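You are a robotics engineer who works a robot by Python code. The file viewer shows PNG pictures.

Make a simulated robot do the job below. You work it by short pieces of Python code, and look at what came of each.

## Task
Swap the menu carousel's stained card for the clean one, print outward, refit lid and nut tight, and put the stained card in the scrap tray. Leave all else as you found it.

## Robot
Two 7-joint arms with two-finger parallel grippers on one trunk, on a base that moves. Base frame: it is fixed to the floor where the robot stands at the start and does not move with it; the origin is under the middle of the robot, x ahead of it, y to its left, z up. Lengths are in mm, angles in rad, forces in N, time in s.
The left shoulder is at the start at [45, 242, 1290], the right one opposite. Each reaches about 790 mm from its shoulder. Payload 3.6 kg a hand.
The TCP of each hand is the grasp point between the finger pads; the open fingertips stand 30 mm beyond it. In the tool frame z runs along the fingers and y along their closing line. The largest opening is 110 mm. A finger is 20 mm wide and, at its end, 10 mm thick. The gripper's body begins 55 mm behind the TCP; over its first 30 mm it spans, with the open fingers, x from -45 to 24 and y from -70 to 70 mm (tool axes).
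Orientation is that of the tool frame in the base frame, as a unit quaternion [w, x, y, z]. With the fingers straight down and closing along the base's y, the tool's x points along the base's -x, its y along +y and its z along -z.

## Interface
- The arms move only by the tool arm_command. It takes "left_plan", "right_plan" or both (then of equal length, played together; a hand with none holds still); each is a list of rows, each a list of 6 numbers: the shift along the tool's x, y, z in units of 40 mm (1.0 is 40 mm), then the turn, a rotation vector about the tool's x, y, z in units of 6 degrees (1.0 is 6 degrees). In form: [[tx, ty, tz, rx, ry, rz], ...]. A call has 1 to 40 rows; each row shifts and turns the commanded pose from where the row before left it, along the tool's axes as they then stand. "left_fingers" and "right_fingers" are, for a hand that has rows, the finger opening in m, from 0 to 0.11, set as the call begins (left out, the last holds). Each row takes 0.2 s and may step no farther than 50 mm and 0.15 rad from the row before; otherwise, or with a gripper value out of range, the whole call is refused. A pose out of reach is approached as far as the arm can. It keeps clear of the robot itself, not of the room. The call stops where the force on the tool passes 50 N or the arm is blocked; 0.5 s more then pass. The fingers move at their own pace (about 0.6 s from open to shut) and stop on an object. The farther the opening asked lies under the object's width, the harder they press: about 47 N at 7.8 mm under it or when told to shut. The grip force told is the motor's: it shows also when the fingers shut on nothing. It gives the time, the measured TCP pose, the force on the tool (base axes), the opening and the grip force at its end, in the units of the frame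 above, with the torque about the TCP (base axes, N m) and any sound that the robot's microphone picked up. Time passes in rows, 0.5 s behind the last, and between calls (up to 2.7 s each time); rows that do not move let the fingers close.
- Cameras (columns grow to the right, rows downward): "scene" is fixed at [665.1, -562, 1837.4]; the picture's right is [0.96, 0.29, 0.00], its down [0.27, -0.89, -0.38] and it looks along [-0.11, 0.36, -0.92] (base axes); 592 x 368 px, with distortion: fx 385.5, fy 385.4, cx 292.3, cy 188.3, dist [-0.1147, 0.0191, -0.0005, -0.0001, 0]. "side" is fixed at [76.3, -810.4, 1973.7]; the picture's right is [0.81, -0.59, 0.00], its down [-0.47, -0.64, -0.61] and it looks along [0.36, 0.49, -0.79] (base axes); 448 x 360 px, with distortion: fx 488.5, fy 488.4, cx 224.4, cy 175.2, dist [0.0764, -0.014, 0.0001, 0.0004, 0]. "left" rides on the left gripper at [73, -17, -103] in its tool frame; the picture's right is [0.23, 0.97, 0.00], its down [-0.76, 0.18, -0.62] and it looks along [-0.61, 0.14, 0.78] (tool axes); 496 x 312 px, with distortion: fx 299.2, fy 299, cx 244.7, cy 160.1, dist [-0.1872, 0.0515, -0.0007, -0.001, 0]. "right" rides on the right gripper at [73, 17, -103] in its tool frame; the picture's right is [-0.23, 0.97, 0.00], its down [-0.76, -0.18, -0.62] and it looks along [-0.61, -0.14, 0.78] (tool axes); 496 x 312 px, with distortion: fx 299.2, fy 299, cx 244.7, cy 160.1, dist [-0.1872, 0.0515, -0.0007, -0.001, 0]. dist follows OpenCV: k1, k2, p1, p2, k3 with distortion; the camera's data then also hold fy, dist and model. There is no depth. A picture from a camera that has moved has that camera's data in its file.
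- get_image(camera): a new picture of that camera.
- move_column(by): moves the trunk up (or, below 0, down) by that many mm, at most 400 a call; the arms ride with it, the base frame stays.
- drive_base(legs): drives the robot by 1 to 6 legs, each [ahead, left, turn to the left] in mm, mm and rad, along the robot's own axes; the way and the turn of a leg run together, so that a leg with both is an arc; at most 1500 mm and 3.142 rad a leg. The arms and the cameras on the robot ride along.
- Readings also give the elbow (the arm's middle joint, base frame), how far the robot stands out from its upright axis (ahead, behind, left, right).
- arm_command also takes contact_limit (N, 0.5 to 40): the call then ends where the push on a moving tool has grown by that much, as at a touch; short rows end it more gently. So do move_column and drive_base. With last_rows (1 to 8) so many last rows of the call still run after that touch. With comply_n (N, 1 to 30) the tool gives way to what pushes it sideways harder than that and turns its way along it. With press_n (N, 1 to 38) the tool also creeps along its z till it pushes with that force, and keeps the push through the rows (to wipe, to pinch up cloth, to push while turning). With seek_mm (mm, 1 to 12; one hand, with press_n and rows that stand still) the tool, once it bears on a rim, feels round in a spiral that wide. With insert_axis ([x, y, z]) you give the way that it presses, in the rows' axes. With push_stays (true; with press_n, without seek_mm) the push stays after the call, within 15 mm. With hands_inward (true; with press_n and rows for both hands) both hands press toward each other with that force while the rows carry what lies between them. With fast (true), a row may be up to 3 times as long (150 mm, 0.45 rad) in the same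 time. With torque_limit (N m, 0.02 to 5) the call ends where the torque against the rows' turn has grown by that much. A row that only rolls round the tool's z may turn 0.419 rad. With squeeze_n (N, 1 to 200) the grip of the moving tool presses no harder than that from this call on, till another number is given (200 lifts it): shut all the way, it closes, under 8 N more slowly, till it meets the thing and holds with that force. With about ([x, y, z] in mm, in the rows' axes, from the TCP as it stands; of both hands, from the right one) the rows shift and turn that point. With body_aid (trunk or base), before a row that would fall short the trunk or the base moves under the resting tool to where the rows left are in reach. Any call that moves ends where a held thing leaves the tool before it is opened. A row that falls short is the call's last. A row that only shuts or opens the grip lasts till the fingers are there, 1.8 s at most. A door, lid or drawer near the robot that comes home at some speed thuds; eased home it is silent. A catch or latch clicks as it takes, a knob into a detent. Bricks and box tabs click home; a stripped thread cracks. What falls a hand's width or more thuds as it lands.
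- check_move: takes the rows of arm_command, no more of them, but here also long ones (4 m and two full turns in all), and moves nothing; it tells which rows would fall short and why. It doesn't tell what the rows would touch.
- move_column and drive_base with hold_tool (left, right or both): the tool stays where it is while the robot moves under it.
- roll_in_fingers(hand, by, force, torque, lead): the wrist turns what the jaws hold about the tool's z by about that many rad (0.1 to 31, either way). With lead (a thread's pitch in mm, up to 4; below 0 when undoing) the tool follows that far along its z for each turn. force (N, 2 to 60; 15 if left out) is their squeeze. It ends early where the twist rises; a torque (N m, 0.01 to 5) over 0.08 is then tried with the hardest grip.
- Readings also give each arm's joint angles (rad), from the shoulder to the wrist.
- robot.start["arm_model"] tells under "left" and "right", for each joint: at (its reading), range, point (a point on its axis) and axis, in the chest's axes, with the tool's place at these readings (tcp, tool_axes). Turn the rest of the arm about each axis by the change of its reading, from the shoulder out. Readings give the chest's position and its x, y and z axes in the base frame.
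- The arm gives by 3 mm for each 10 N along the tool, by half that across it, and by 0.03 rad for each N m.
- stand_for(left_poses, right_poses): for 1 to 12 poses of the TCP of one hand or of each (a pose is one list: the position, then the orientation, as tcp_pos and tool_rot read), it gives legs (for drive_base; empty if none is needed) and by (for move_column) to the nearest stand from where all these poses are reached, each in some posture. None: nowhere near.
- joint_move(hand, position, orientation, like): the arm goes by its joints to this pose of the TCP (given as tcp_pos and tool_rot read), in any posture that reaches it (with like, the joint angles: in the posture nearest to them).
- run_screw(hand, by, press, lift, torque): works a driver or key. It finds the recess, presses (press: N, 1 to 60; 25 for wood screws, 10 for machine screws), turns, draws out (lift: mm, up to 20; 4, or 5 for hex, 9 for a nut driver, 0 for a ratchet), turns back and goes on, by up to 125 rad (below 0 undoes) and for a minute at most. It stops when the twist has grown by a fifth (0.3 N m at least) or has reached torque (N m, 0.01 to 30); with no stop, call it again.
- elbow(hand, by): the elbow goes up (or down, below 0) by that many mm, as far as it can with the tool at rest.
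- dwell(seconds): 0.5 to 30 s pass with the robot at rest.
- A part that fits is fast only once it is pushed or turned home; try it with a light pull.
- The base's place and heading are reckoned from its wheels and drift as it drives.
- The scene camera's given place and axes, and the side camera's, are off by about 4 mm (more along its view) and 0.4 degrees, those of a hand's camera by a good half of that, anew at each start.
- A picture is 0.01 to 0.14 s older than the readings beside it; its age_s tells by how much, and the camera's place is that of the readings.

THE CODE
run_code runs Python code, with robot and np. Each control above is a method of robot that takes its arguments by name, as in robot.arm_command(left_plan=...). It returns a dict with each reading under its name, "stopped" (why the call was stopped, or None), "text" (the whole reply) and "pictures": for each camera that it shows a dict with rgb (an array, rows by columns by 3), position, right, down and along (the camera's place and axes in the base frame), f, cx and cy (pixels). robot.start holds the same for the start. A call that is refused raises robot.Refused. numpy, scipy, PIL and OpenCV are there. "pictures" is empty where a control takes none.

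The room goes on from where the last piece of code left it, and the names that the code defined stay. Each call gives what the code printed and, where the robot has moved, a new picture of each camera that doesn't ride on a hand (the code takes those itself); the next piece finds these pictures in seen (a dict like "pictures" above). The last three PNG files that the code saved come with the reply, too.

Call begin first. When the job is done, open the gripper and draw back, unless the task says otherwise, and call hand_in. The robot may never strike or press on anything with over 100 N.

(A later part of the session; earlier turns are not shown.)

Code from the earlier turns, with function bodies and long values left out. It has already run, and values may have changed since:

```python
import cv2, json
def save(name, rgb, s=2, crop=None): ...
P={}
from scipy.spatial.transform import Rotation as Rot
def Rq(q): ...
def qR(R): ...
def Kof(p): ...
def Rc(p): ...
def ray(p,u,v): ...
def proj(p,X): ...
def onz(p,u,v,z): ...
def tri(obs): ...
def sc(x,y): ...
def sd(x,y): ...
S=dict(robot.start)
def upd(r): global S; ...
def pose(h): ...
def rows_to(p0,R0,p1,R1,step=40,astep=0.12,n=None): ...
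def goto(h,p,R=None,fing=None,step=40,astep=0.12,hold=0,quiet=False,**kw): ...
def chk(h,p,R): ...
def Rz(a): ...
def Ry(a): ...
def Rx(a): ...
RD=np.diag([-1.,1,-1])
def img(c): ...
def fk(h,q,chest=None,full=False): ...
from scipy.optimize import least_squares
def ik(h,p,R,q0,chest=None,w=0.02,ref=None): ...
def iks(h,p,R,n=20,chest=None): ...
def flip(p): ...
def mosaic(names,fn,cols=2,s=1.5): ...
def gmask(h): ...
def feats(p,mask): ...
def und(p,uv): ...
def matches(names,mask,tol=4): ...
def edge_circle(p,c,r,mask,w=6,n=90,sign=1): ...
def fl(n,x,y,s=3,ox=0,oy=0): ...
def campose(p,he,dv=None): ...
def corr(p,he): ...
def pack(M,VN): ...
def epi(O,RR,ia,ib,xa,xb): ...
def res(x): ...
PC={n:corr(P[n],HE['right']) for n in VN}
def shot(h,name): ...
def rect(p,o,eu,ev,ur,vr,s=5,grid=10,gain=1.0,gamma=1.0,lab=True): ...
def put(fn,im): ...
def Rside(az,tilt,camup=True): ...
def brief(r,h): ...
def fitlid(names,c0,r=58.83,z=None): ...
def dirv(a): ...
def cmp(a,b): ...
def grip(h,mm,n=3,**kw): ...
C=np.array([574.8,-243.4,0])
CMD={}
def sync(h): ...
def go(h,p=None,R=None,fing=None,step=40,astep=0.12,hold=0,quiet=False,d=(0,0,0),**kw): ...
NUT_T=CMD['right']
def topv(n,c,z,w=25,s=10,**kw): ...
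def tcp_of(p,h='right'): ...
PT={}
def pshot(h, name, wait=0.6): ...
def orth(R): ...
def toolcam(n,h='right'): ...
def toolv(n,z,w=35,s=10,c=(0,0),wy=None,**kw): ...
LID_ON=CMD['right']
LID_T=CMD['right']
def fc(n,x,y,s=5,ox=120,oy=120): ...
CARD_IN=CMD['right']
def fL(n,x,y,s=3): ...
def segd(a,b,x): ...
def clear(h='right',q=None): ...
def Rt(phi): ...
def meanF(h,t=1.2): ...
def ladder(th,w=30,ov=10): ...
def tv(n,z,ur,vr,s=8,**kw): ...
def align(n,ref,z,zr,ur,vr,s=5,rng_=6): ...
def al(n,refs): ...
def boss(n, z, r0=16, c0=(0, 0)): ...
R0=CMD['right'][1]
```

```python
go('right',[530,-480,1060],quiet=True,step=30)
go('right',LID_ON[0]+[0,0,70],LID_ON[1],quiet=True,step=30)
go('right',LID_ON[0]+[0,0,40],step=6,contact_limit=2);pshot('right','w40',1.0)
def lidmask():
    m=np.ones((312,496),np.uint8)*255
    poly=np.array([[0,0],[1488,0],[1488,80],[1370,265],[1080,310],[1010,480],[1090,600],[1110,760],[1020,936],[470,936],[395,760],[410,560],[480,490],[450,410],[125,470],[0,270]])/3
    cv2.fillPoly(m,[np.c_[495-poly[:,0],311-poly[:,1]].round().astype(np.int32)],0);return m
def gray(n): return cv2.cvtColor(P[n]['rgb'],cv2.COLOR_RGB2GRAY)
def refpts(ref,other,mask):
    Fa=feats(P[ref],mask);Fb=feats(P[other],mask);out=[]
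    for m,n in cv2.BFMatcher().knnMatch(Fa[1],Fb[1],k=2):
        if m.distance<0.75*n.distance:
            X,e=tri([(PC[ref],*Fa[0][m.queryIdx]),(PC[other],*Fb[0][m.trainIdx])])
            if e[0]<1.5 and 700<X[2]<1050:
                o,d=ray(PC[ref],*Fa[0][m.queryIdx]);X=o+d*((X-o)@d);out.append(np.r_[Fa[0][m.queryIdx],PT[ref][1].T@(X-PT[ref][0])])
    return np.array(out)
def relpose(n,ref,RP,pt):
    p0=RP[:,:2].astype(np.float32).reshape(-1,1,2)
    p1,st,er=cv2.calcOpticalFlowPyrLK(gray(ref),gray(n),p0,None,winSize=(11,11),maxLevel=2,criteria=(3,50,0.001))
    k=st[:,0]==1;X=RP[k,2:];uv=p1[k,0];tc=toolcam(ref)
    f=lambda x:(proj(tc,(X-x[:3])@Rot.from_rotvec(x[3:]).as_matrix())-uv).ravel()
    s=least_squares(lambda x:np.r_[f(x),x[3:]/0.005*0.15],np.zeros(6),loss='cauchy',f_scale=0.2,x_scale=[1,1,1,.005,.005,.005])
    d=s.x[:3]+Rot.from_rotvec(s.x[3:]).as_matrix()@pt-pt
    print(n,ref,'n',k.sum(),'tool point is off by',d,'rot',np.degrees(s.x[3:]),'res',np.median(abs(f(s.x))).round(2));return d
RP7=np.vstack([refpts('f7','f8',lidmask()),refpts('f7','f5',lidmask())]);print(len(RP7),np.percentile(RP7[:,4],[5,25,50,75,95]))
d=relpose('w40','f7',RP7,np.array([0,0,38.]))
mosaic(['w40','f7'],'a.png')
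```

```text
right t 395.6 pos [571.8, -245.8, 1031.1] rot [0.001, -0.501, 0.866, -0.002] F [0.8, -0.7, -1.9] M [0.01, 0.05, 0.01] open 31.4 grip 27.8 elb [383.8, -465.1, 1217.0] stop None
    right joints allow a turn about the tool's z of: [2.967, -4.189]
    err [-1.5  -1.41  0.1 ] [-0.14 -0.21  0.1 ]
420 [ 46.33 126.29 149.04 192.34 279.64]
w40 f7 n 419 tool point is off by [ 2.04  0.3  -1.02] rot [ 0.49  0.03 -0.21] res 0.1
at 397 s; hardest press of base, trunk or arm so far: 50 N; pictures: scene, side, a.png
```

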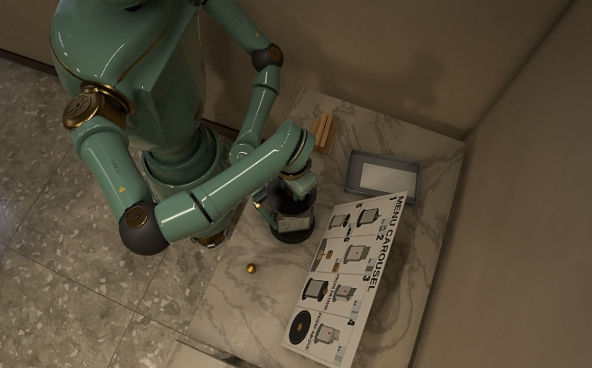

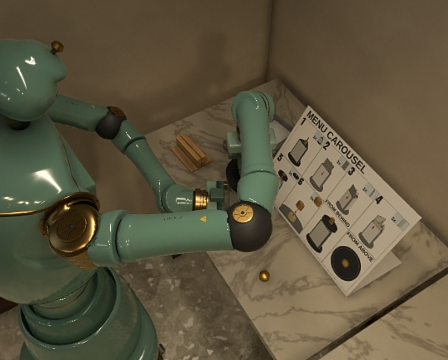

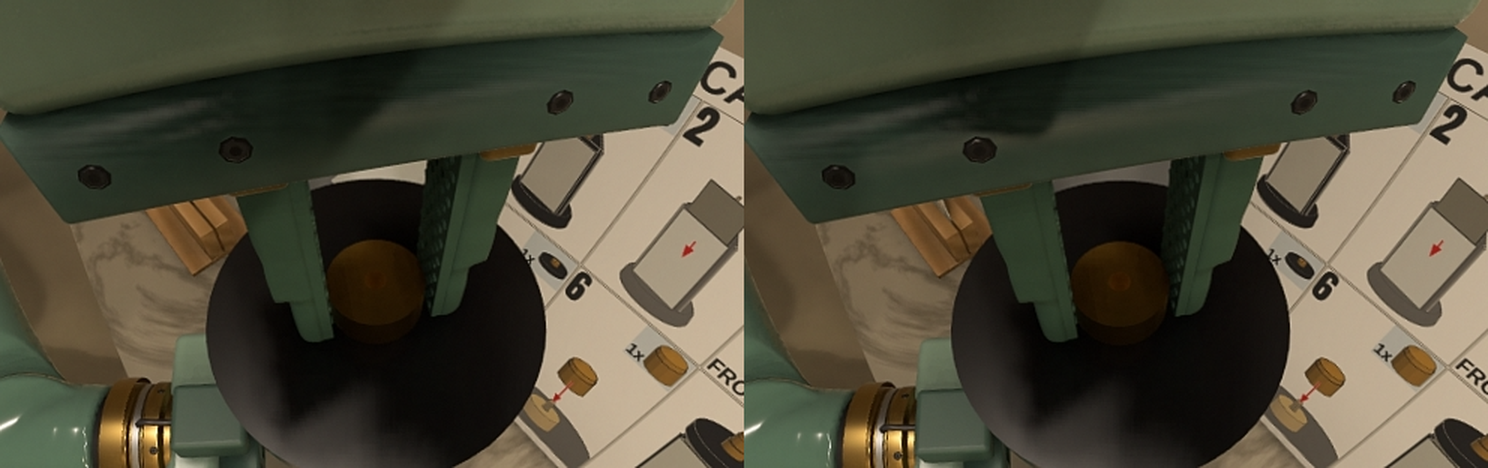

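```python
R0=CMD['right'][1]
go('right',d=R0@[-1.4,-0.55,5],R=R0@Rx(-0.35),step=2,contact_limit=2);pshot('right','w35',1.0)
d=relpose('w35','f7',RP7,np.array([-0.6,0,38.]))
RP6=np.vstack([refpts('f6','f8',lidmask()),refpts('f6','f7',lidmask())]);RP5=np.vstack([refpts('f5','f8',lidmask()),refpts('f5','f7',lidmask())])
d2=relpose('f5','f6',RP6,np.array([0,0,38.]))
```

```text
right t 397.7 pos [573.7, -243.8, 1025.5] rot [0.001, -0.501, 0.865, 0.001] F [0.6, -0.4, -1.7] M [-0.04, -0.05, -0.02] open 31.4 grip 27.4 elb [383.8, -460.3, 1215.0] stop None
    right joints allow a turn about the tool's z of: [2.967, -4.189]
    err [-0.77 -0.35 -0.5 ] [-0.02 -0.35  0.16]
w35 f7 n 413 tool point is off by [-0.46 -0.4   4.7 ] rot [ 0.17 -0.3  -0.18] res 0.12
f5 f6 n 323 tool point is off by [-0.39 -0.1  10.6 ] rot [-0.09  0.06  0.02] res 0.23
at 399 s; hardest press of base, trunk or arm so far: 50 N; pictures: scene, side
```

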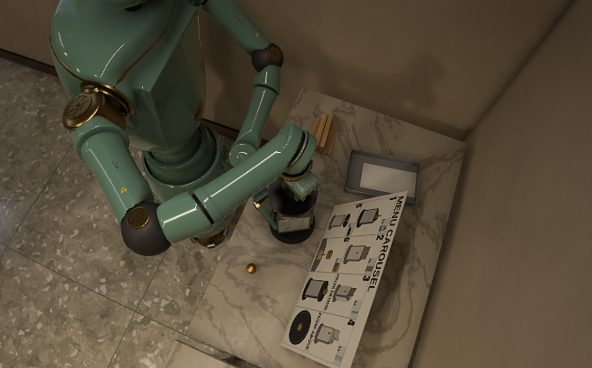

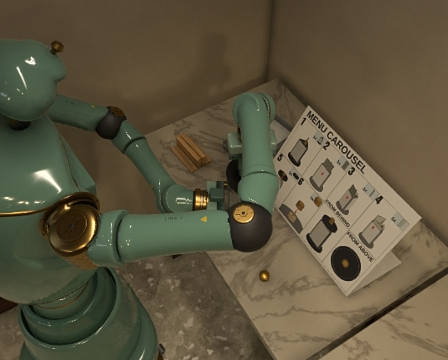

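```python
r=go('right',d=R0@[0.7,0.3,2],step=1,contact_limit=3,quiet=True)
r=go('right',d=R0@[0,0,12],step=1,contact_limit=3);pshot('right','w21',0.8);print(S['right_mean force'],CMD['right'][0][2]-LID_ON[0][2])
put('a.png',toolv('w21',18,gamma=.6))
```

```text
right t 402.4 pos [572.7, -244.3, 1012.8] rot [0.002, -0.501, 0.865, 0.0] F [0.0, -0.9, -1.3] M [-0.04, 0.0, -0.01] open 31.4 grip 27.9 elb [381.9, -464.2, 1205.2] stop None
    right joints allow a turn about the tool's z of: [2.967, -4.189]
    err [-1.16 -0.39  0.8 ] [-0.06 -0.5   0.16]
[0.6, -0.96, -1.32] 21.0
at 403 s; hardest press of base, trunk or arm so far: 50 N; pictures: scene, side, a.png
```

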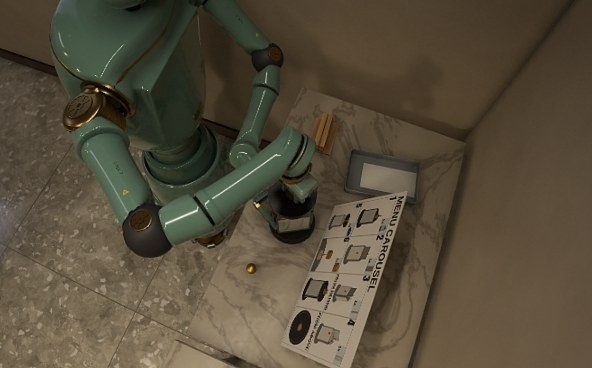

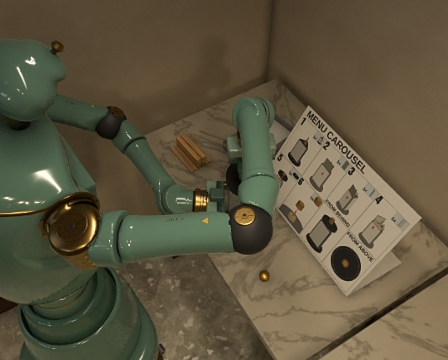

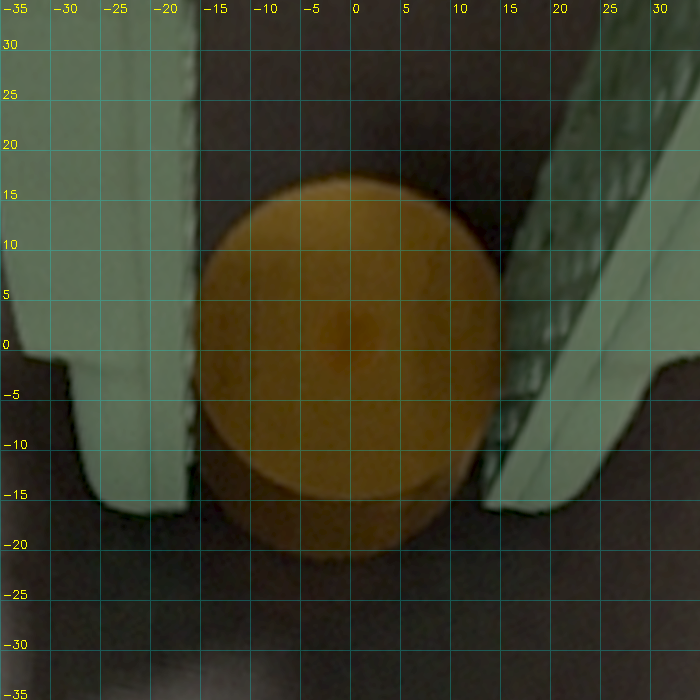

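```python
r=go('right',d=[0.2,-0.3,-24],step=1.2,contact_limit=5);pshot('right','w0',0.8);print(S['right_mean force'],CMD['right'][0][2]-LID_ON[0][2])
d=relpose('w0','f5',RP5,np.array([0,0,18.]))
put('a.png',np.hstack([toolv('w0',18,gamma=.6),toolv('f5',18,gamma=.6)]))
```

```text
right t 407.6 pos [572.3, -243.9, 989.7] rot [0.002, -0.501, 0.865, 0.0] F [-0.5, -0.4, 0.7] M [-0.07, 0.03, 0.0] open 31.4 grip 27.2 elb [384.5, -463.6, 1190.7] stop None
    right joints allow a turn about the tool's z of: [2.967, -4.014]
    err [-1.76  0.31  1.7 ] [-0.06 -0.5   0.16]
[-0.08, -1.04, -1.02] -3.0
w0 f5 n 305 tool point is off by [0.22 1.11 0.26] rot [ 0.1  -0.25 -0.23] res 0.17
at 408 s; hardest press of base, trunk or arm so far: 50 N; pictures: scene, side, a.png
```

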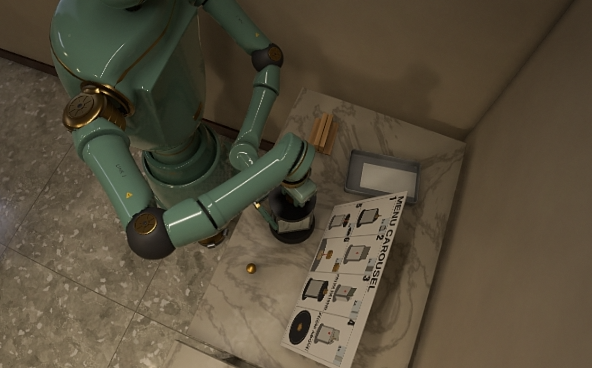

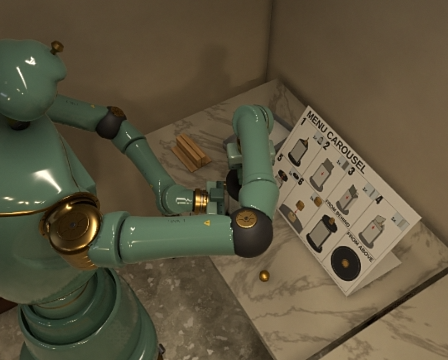

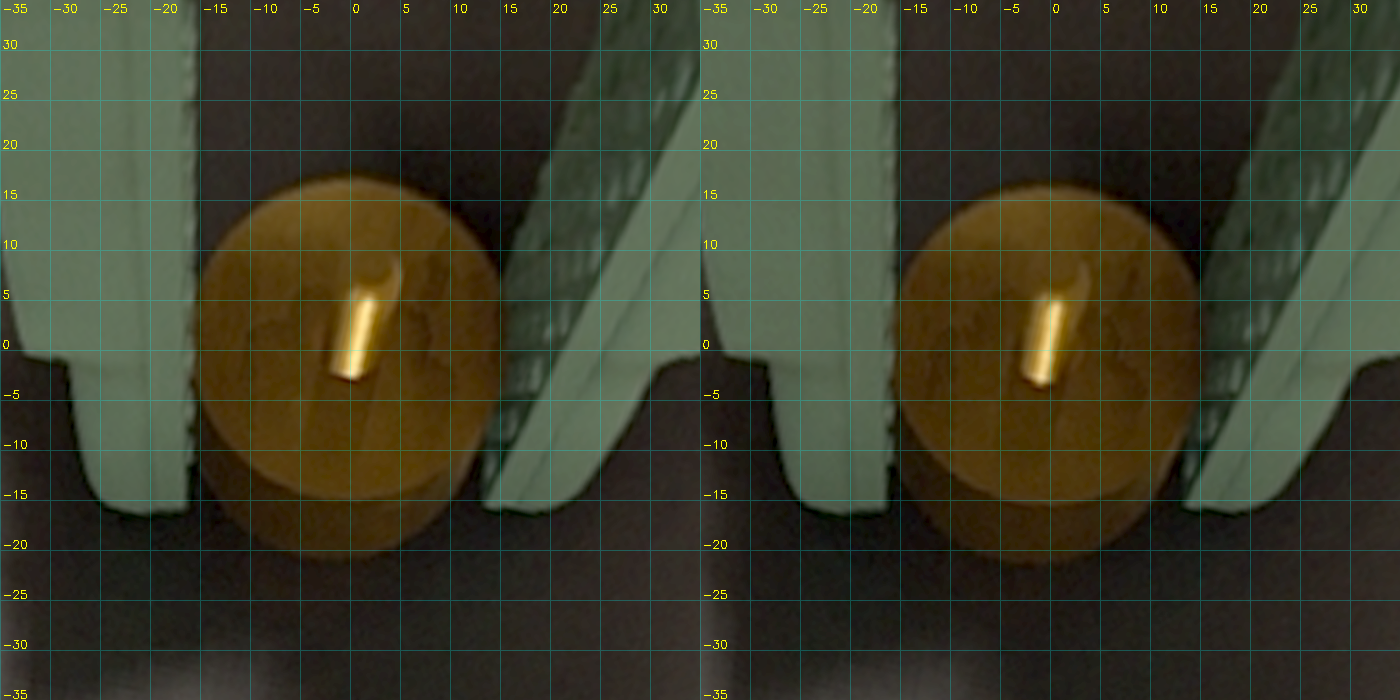

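```python
R0=CMD['right'][1]
r=go('right',d=R0@[0,-0.7,3],step=0.7,contact_limit=5);pshot('right','w00',0.8);print(S['right_mean force'])
d=relpose('w00','f5',RP5,np.array([0,0,18.]))
grip('right',50,n=4);pshot('right','w01')
put('a.png',np.hstack([toolv('w01',18,gamma=.6),toolv('f4',18,gamma=.6)]))
r=go('right',d=[0,0,36],step=8,contact_limit=3);pshot('right','w02')
go('right',d=[0,0,35],quiet=True)
go('right',[505,-410,1060],NUT_T[1],fing=45,quiet=True)
go('right',NUT_T[0]+[0,0,50],step=30,quiet=True)
go('right',NUT_T[0]+[0,0,15],step=10,contact_limit=3);pshot('right','n5',1.0)
print(align('n5','n3',32,17,(-17,17),(-22,17),s=8,rng_=5))
put('b.png',np.hstack([toolv('n5',32,gamma=.8),toolv('n3',17,gamma=.8)]))
```

```text
right t 409.5 pos [572.4, -243.9, 989.7] rot [0.001, -0.501, 0.865, 0.0] F [0.3, -1.5, -1.0] M [-0.08, 0.01, -0.05] open 31.4 grip 27.5 elb [384.5, -463.6, 1190.7] stop stopped in row 3 (right hand): the force on the tool changed by as much as was asked; the commanded pose now lies on the row's line, as far along as the tool got
    right joints allow a turn about the tool's z of: [2.967, -4.014] | stopped in row 3 (right hand): the force on the tool changed by as much as was asked; the commanded pose now lies on the row's line, as far along as the tool got
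    err [-2.25  0.65  4.7 ] [-0.12 -0.4   0.16]
[0.32, -1.14, -0.93]
w00 f5 n 306 tool point is off by [0.13 1.17 0.38] rot [ 0.13 -0.26 -0.2 ] res 0.15
right t 411.2 pos [572.4, -243.6, 989.6] rot [0.001, -0.501, 0.865, 0.001] F [0.5, -0.6, -0.4] M [0.01, 0.01, 0.01] open 50.4 grip 0.0 elb [387.8, -463.6, 1191.1] stop None
    right joints allow a turn about the tool's z of: [2.967, -4.014]
right t 413.7 pos [575.0, -245.1, 1024.1] rot [0.001, -0.501, 0.865, 0.001] F [0.5, 0.1, -0.4] M [0.02, -0.02, -0.03] open 50.4 grip 0.1 elb [385.3, -461.9, 1214.0] stop None
    right joints allow a turn about the tool's z of: [2.967, -4.189]
    err [ 2.6 -1.2 -1.6] [0.1  0.06 0.  ]
right t 420.3 pos [505.7, -407.9, 813.1] rot [-0.001, -0.501, 0.866, 0.002] F [1.2, -0.2, 0.6] M [0.03, -0.02, 0.0] open 45.4 grip 0.1 elb [279.3, -549.6, 1120.8] stop None
    right joints allow a turn about the tool's z of: [2.967, -2.967]
    err [0.1 1.7 0.5] [0.08 0.31 0.1 ]
(array([0.13, 1.09]), 0.942)
at 421 s; hardest press of base, trunk or arm so far: 50 N; pictures: scene, side, a.png, b.png
```

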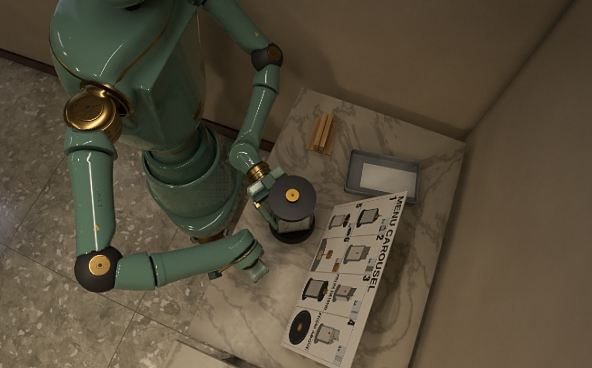

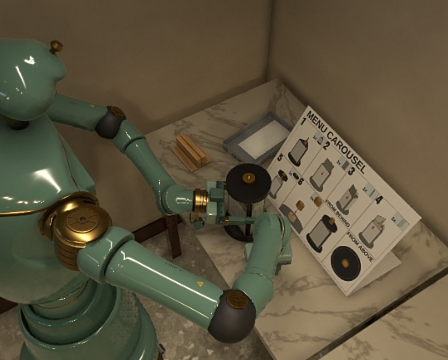

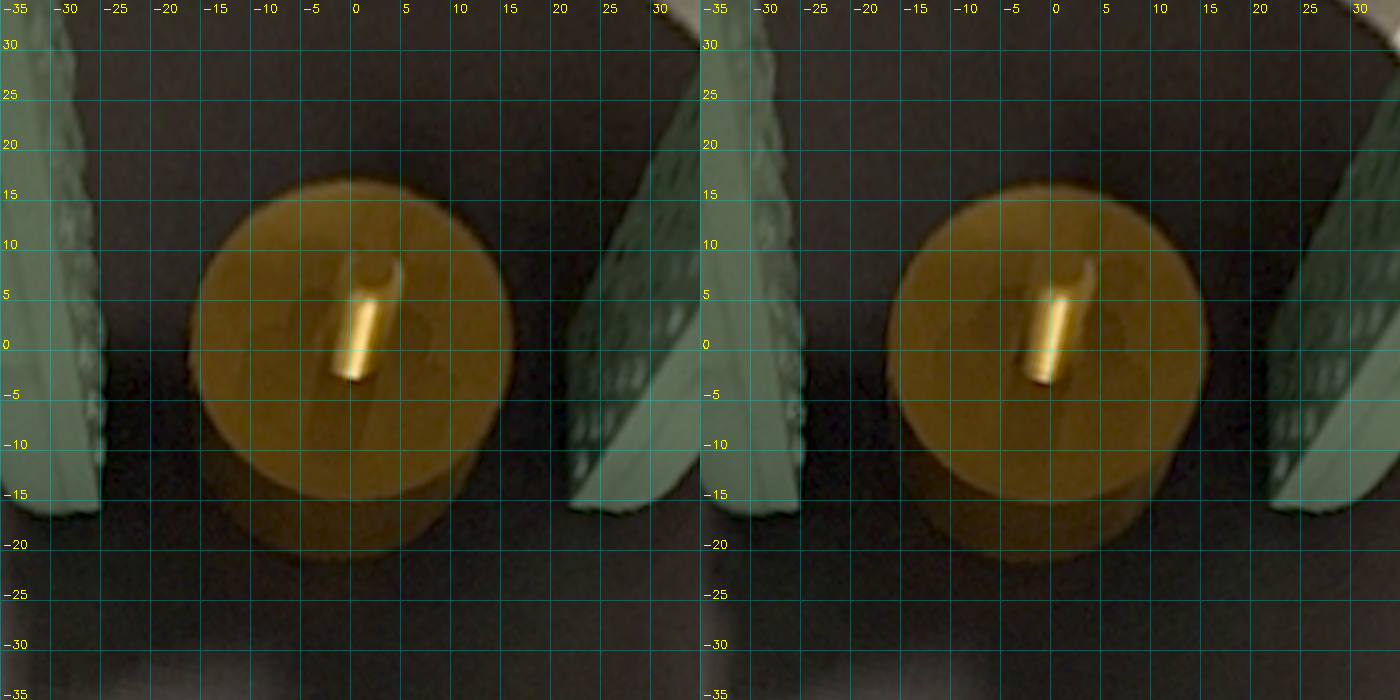

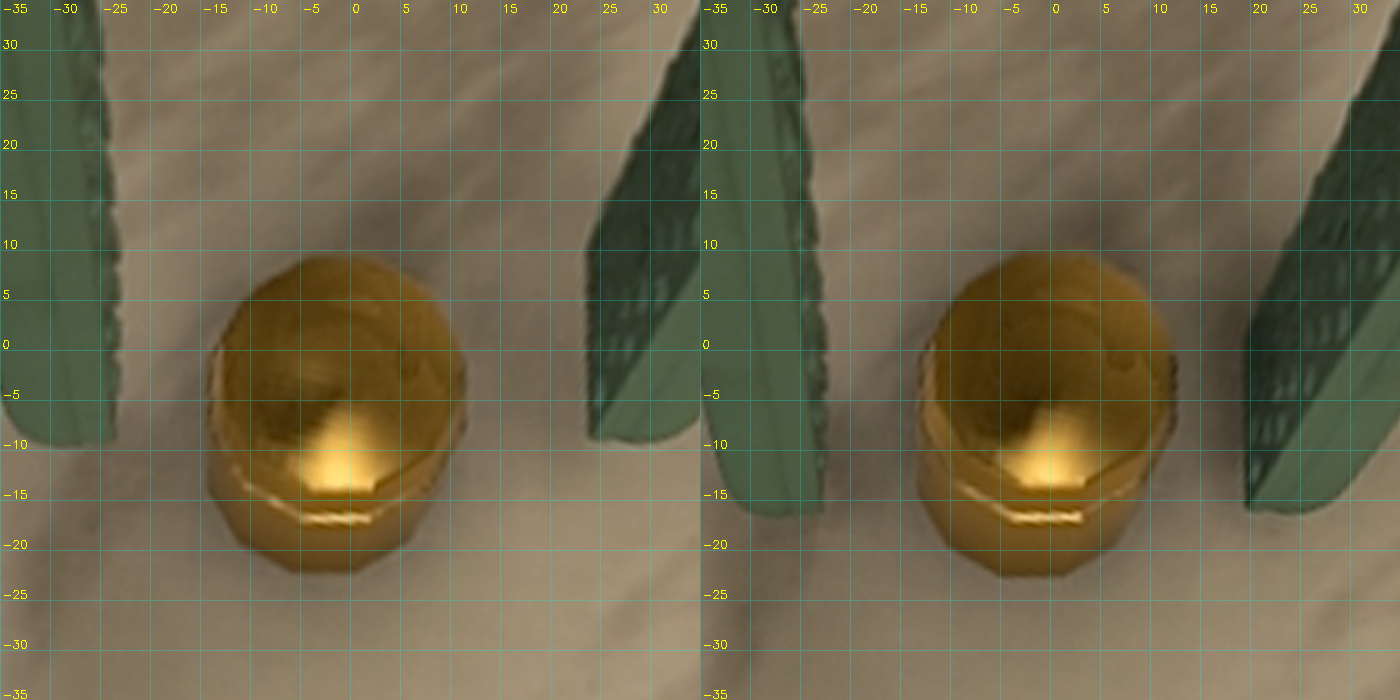

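```python
R0=CMD['right'][1]
r=go('right',d=R0@[1.0,0.5,16.5],step=3,contact_limit=3);pshot('right','n6')
print(align('n6','n3',15.5,17,(-17,17),(-22,17),s=8,rng_=5))
grip('right',10,n=8,squeeze_n=25);NUT_G=pose('right')
go('right',d=[0,0,30],step=6,hold=2);pshot('right','n7');meanF('right')
def lidtool(n,z0):
    p=toolcam(n);c=np.array([0,0,z0],float)
    for w in [8,3,3]:
        e=edge_circle(p,c,58.83,np.ones((312,496),np.uint8),w=w,n=240)
        O=np.array([ray(p,*u)[1] for u in e]);o=p['position'];X=o+O*((c[2]-o[2])/O[:,2])[:,None];O=O[X[:,0]<25]
        s=least_squares(lambda x:np.linalg.norm((o+O*((x[2]-o[2])/O[:,2])[:,None])[:,:2]-x[:2],axis=1)-58.83,c,loss='cauchy',f_scale=.15);c=s.x
    return c,len(O)
for n,z in [('e3',51),('e5',52),('e6',54),('e7',62),('f4',33),('w01',33),('w02',67)]: print(n,lidtool(n,z))
put('a.png',np.hstack([toolv('n7',35,w=25,gamma=.8),toolv('e3',36.5,w=25,gamma=.6),toolv('e7',36.5,w=25,gamma=.7)]))
```

```text
right t 422.9 pos [504.5, -410.8, 794.4] rot [-0.001, -0.501, 0.866, 0.002] F [-0.4, 0.3, -0.5] M [0.01, 0.0, -0.02] open 45.4 grip 0.0 elb [282.0, -543.8, 1113.6] stop None
    right joints allow a turn about the tool's z of: [2.967, -2.967]
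    err [-0.2 -0.6 -1.7] [0.08 0.31 0.1 ]
(array([-2.35, -0.23]), 0.972)
right t 426.1 pos [504.5, -410.9, 794.6] rot [-0.001, -0.5, 0.866, 0.004] F [-0.9, -0.3, 0.0] M [0.0, 0.02, -0.01] open 26.5 grip 22.6 elb [282.0, -543.8, 1113.6] stop None
    right joints allow a turn about the tool's z of: [2.967, -2.967]
right t 427.6 pos [505.2, -410.5, 825.5] rot [-0.001, -0.5, 0.866, 0.004] F [0.1, 0.2, -1.9] M [-0.04, 0.02, 0.0] open 26.5 grip 23.5 elb [274.9, -552.3, 1123.7] stop None
    right joints allow a turn about the tool's z of: [2.967, -2.967]
    err [ 0.5 -0.3 -0.6] [0.28 0.43 0.  ]
right meanF [-0.21, 0.07, -1.07] M [-0.02, 0.02, 0.0] pos [505.2, -410.6, 825.4]
e3 (array([-0.11, -0.05, 50.12]), 104)
e5 (array([ 0.49, -0.37, 51.73]), 114)
e6 (array([ 1.19,  0.39, 54.28]), 113)
e7 (array([ 0.3 , -0.06, 62.19]), 112)
f4 (array([-0.85,  0.17, 32.81]), 89)
w01 (array([-0.51, -0.09, 31.81]), 92)
w02 (array([ 0.19,  0.82, 67.45]), 89)
at 429 s; hardest press of base, trunk or arm so far: 50 N; pictures: scene, side, a.png
```

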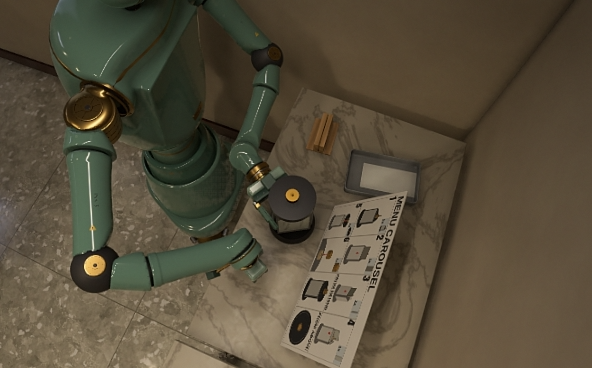

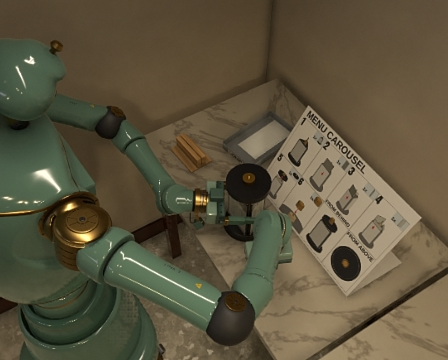

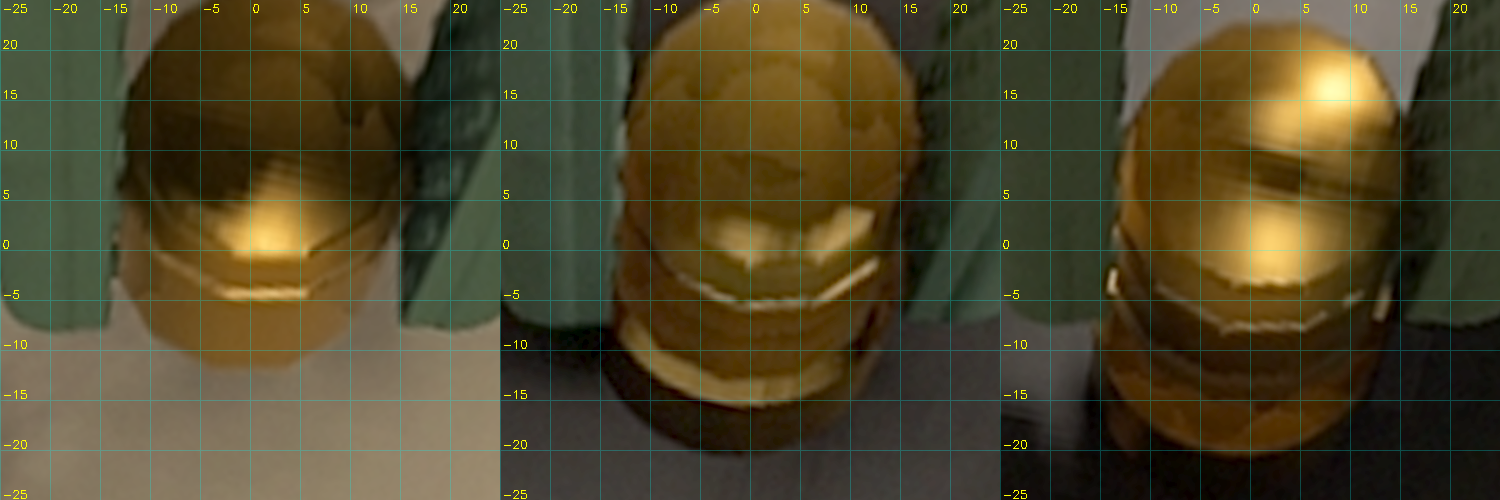

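```python
RN=CMD['right'][1]@Rx(0)
go('right',[505,-410,1060],quiet=True,step=30)
go('right',[574,-244,1060],quiet=True,step=30)
go('right',[574,-244,1028],step=6,contact_limit=2);pshot('right','x0',1.0)
c,n=lidtool('x0',70);print(c,n)
put('a.png',np.hstack([toolv('w02',67.45-14.8,w=20,s=15,gamma=.6,c=(0.19,0.82)),toolv('w02',67.45-14.8-10,w=20,s=15,gamma=.6,c=(0.19,0.82))]))
```

```text
right t 435.0 pos [573.6, -242.7, 1026.9] rot [0.0, -0.501, 0.865, 0.003] F [-0.3, -0.2, -0.4] M [0.02, -0.01, 0.04] open 26.5 grip 22.5 elb [383.8, -463.9, 1210.8] stop None
    right joints allow a turn about the tool's z of: [2.967, -4.189]
    err [-0.4  1.3 -1.1] [0.24 0.27 0.16]
[ 0.46  0.42 69.48] 90
at 436 s; hardest press of base, trunk or arm so far: 50 N; pictures: scene, side, a.png
```

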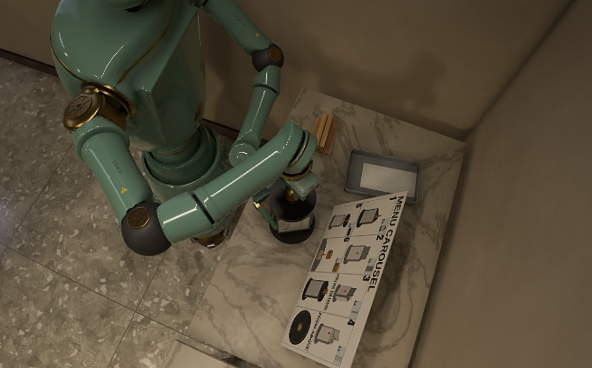

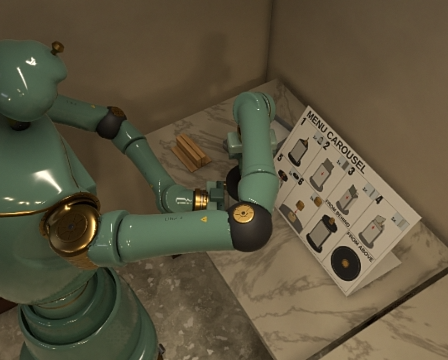

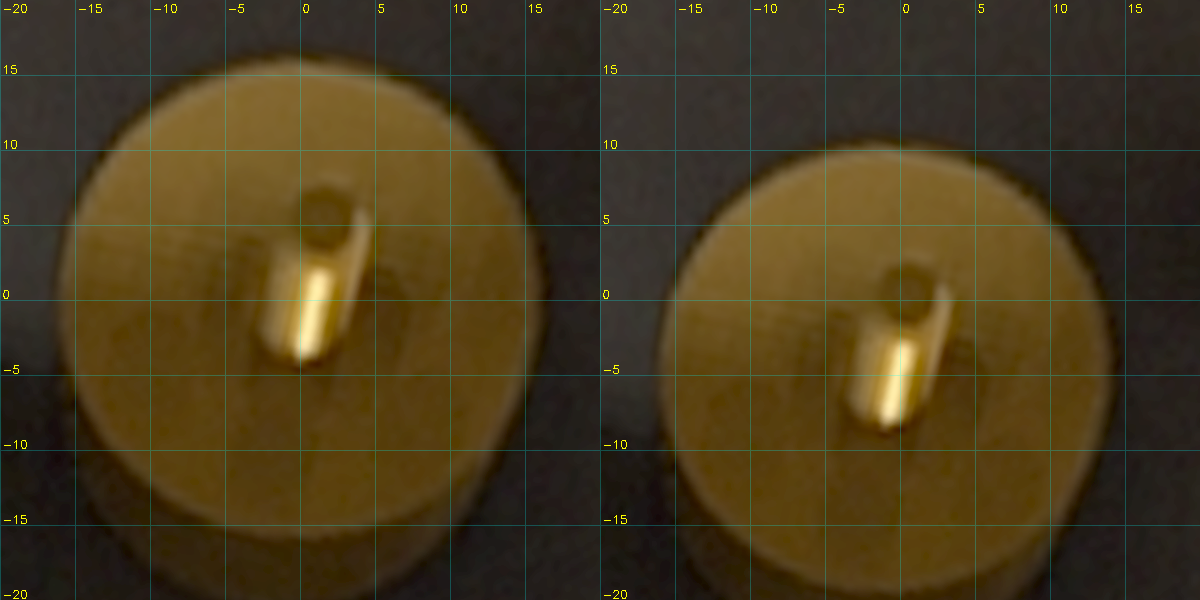

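```python
R0=CMD['right'][1]
go('right',d=R0@[1.3,0,5],step=1.5,contact_limit=2,quiet=True);pshot('right','x1',0.8)
c,n=lidtool('x1',64.5);print(c,n)
e=np.array([c[0]+1.0,c[1]-0.4]);print(e)
go('right',d=R0@[e[0]*.8,e[1]*.8,2.5],step=1,contact_limit=2,quiet=True);pshot('right','x2',0.8)
c,n=lidtool('x2',62);print(c,n)
```

```text
[-1.07  0.68 66.16] 89
[-0.07  0.28]
[-1.34 -0.11 63.45] 88
at 440 s; hardest press of base, trunk or arm so far: 50 N; pictures: scene, side
```

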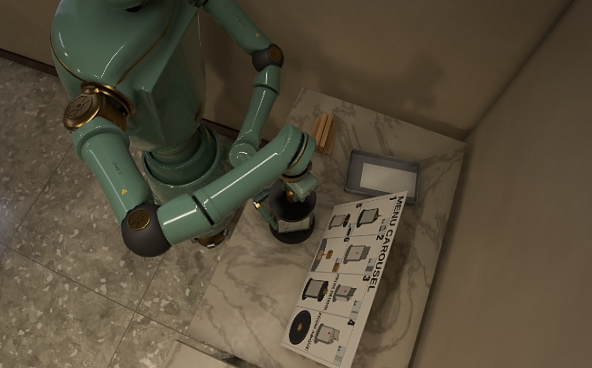

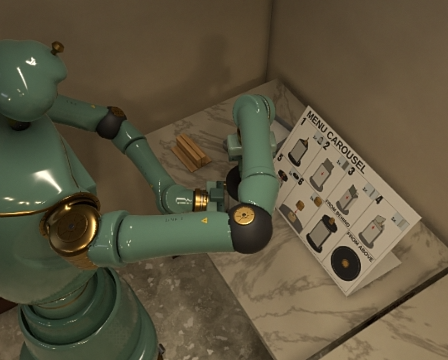

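```python
r=go('right',d=R0@[-0.2,-0.3,13],step=0.8,contact_limit=3);pshot('right','x3',0.8);print(S['right_mean force'])
c,n=lidtool('x3',56);print(c,n)
put('a.png',np.hstack([toolv('x3',35,w=25,gamma=.6),toolv('x2',35,w=25,gamma=.6),toolv('n7',35,w=25,gamma=.8)]))
```

```text
right t 441.0 pos [572.6, -244.4, 1020.0] rot [0.0, -0.501, 0.865, 0.002] F [0.2, -1.2, 0.3] M [-0.05, 0.04, -0.01] open 26.5 grip 22.7 elb [384.7, -467.3, 1211.3] stop stopped in row 4 (right hand): the force on the tool changed by as much as was asked; the commanded pose now lies on the row's line, as far along as the tool got
    right joints allow a turn about the tool's z of: [2.967, -4.189] | stopped in row 4 (right hand): the force on the tool changed by as much as was asked; the commanded pose now lies on the row's line, as far along as the tool got
    err [-0.98  0.52 12.5 ] [0.14 0.21 0.16]
[-0.57, -1.84, -0.13]
[-1.38  0.16 61.97] 90
at 442 s; hardest press of base, trunk or arm so far: 50 N; pictures: scene, side, a.png
```

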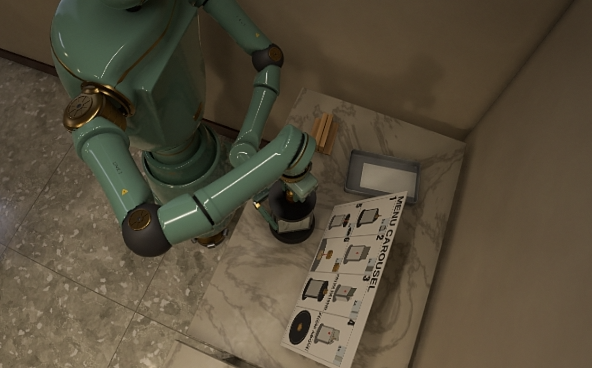

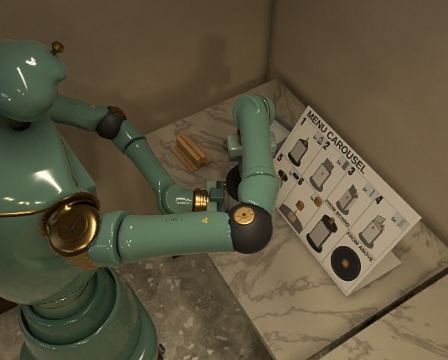

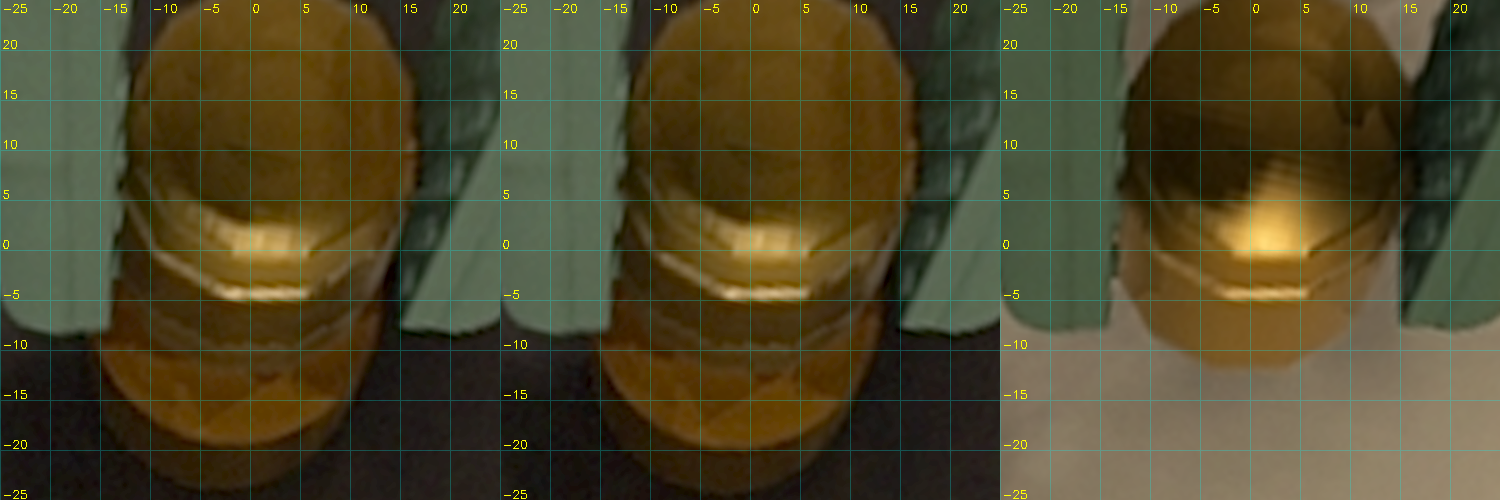

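```python
R0=CMD['right'][1]
r=go('right',d=R0@[0.8,-0.2,0],step=1,hold=1,quiet=True)
r=go('right',d=R0@[0,0,10],step=0.8,contact_limit=4);pshot('right','x4',0.8);print(R0.T@np.array(S['right_mean force']))
c,n=lidtool('x4',58);print(c,n)
```

```text
right t 444.7 pos [571.6, -245.6, 1012.4] rot [0.0, -0.501, 0.865, 0.003] F [0.7, 0.1, -0.1] M [0.02, 0.01, 0.0] open 26.5 grip 22.4 elb [384.1, -467.2, 1203.3] stop stopped in row 10 (right hand): the force on the tool changed by as much as was asked; the commanded pose now lies on the row's line, as far along as the tool got
    right joints allow a turn about the tool's z of: [2.967, -4.189] | stopped in row 10 (right hand): the force on the tool changed by as much as was asked; the commanded pose now lies on the row's line, as far along as the tool got
    err [-0.76 -0.44  2.4 ] [0.1  0.06 0.  ]
[ 0.16 -1.52  0.18]
[-2.41  0.45 54.32] 92
at 445 s; hardest press of base, trunk or arm so far: 50 N; pictures: scene, side
```

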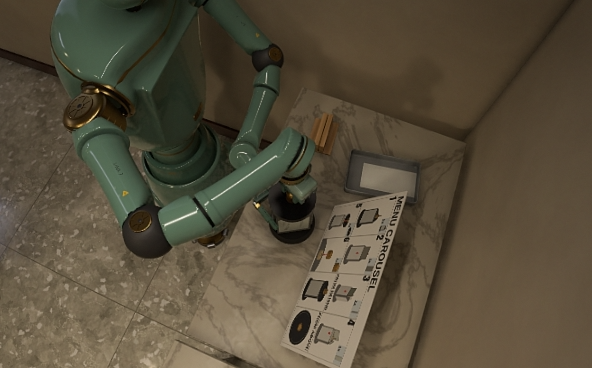

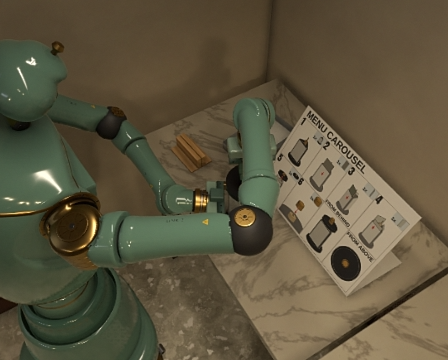

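```python
r=upd(robot.arm_command(right_plan=[[0]*6]*2+[[0,0,0,0,0,1.5]]*16+[[0]*6]*3,about=[-2.2,0,34],press_n=3,torque_limit=0.2));brief(r,'right');sync('right');print(r.get('right_mean force'))
pshot('right','x5',0.8);print(lidtool('x5',54),S['right_mean force'],S['right_moment'])
put('a.png',np.hstack([toolv('x5',35,w=25,gamma=.6),toolv('x4',35,w=25,gamma=.6)]))
```

```text
right t 449.8 pos [573.6, -241.1, 1011.6] rot [0.0, 0.671, 0.742, 0.002] F [0.6, -2.2, 2.1] M [-0.01, 0.0, -0.03] open 26.5 grip 23.0 elb [374.8, -438.1, 1284.4] stop None
    right joints allow a turn about the tool's z of: [0.349, -6.283]
[-0.17, -2.62, 2.36]
(array([-1.04,  0.08, 53.8 ]), 106) [-0.22, -2.28, 2.45] [0.0, 0.01, -0.02]
at 451 s; hardest press of base, trunk or arm so far: 50 N; pictures: scene, side, a.png
```

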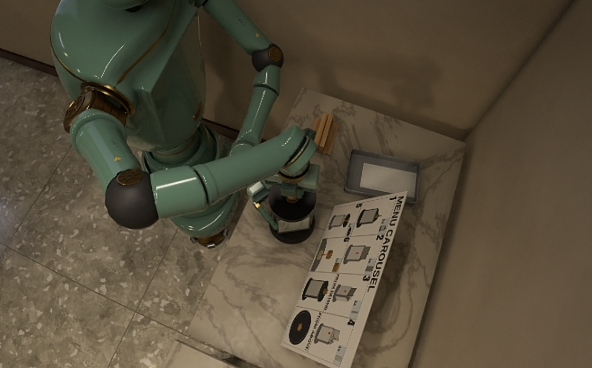

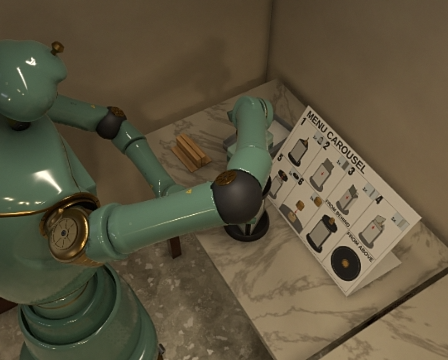

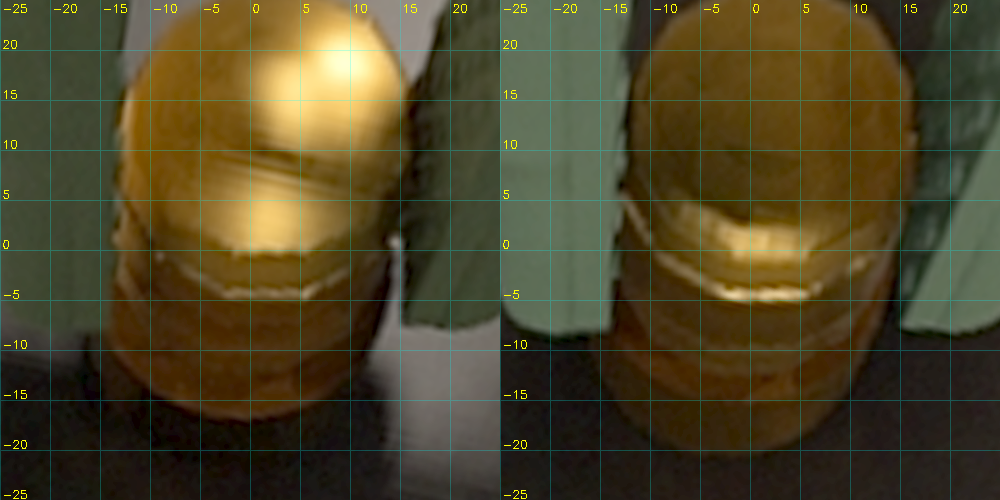

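```python
grip('right',40,n=4);sync('right')
R0=CMD['right'][1];print(np.degrees(np.arctan2(-R0[1,0],-R0[0,0])))
go('right',d=R0@[-1.6,0,0],R=Rz(-84+90)@RD,quiet=True);pshot('right','x6',0.8);c1,_=lidtool('x6',54);print(c1,CMD['right'][1]@c1)
go('right',R=Rz(-84+180)@RD,quiet=True);pshot('right','x7',0.8);c2,_=lidtool('x7',54);print(c2,CMD['right'][1]@c2,S['right_tcp_pos'],S['right_joint angles'])
put('a.png',np.hstack([toolv('x6',35,w=28,s=9,gamma=.6),toolv('x7',35,w=28,s=9,gamma=.6),toolv('e3',35,w=28,s=9,gamma=.6)]))
```

```text
right t 451.8 pos [573.9, -241.0, 1011.3] rot [-0.001, 0.67, 0.742, 0.001] F [-0.2, 0.7, -0.3] M [0.02, -0.02, -0.05] open 39.6 grip 0.1 elb [373.8, -440.3, 1284.6] stop None
    right joints allow a turn about the tool's z of: [0.349, -6.283]
-84.16184916944442
[ 0.43  0.35 53.03] [ -0.47   0.3  -53.03]
[-0.    1.32 52.75] [ -1.31  -0.14 -52.75] [573.4, -243.9, 1009.4] [1.84, 0.749, -1.559, 1.723, 2.316, -2.009, -0.033]
at 460 s; hardest press of base, trunk or arm so far: 50 N; pictures: scene, side, a.png
```

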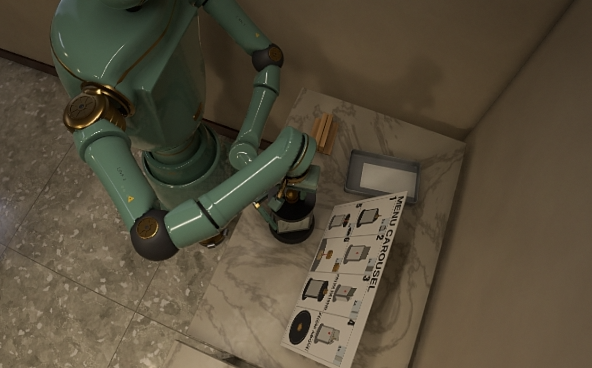

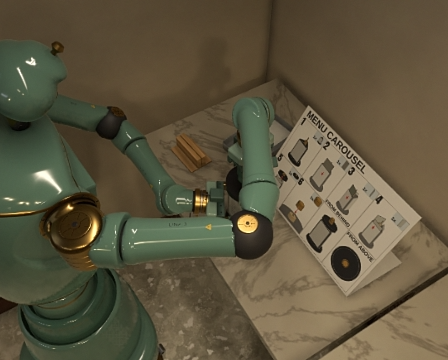

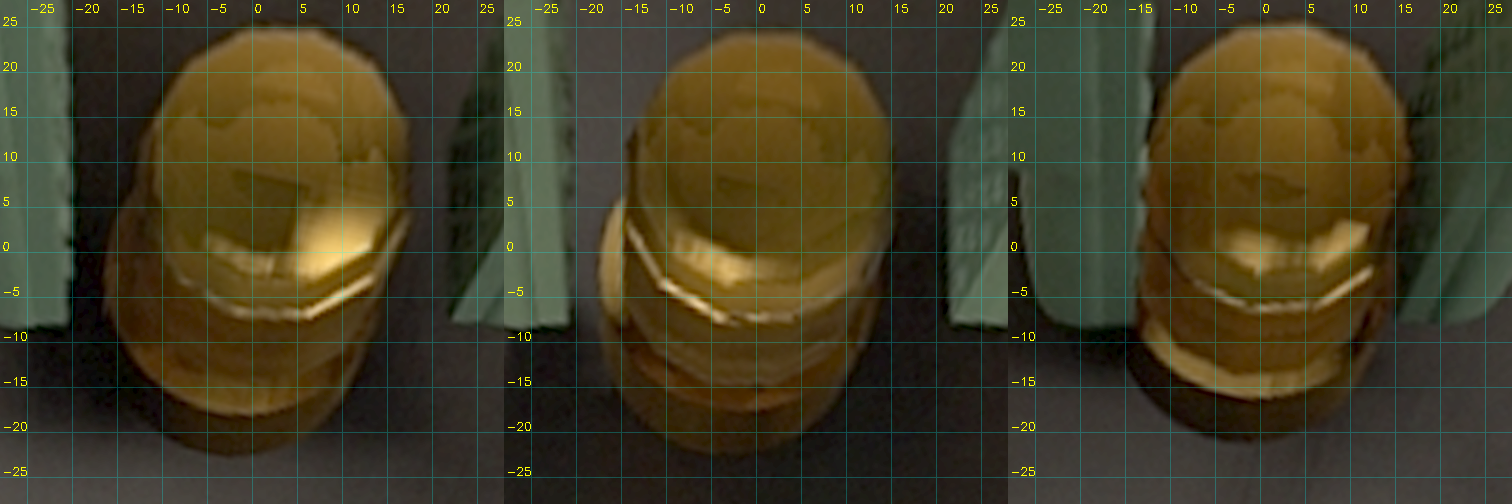

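```python
go('right',d=[-1,-0.7,0.8],hold=1,quiet=True)
r=upd(robot.roll_in_fingers(hand='right',by=12.6,force=20,lead=1.0));brief(r,'right');sync('right');print(S['right_joint angles'])
pshot('right','x8',0.6);print(lidtool('x8',52))
put('a.png',np.hstack([toolv('x8',35,w=28,s=9,gamma=.6),toolv('x6',35,w=28,s=9,gamma=.6),toolv('e3',35,w=28,s=9,gamma=.6)]))
```

```text
right t 506.0 pos [573.5, -244.3, 1009.7] rot [-0.001, 0.73, -0.683, 0.0] F [0.2, 0.4, -0.1] M [-0.02, -0.02, 0.02] open 41.9 grip 0.1 elb [389.1, -467.1, 1172.7] stop None
    fingers rolled: 12.601 | strokes: 6
[1.805, 0.756, -1.515, 1.733, 2.309, -2.037, 0.023]
(array([-0.79,  0.33, 51.6 ]), 100)
at 507 s; hardest press of base, trunk or arm so far: 50 N; pictures: scene, side, a.png
```

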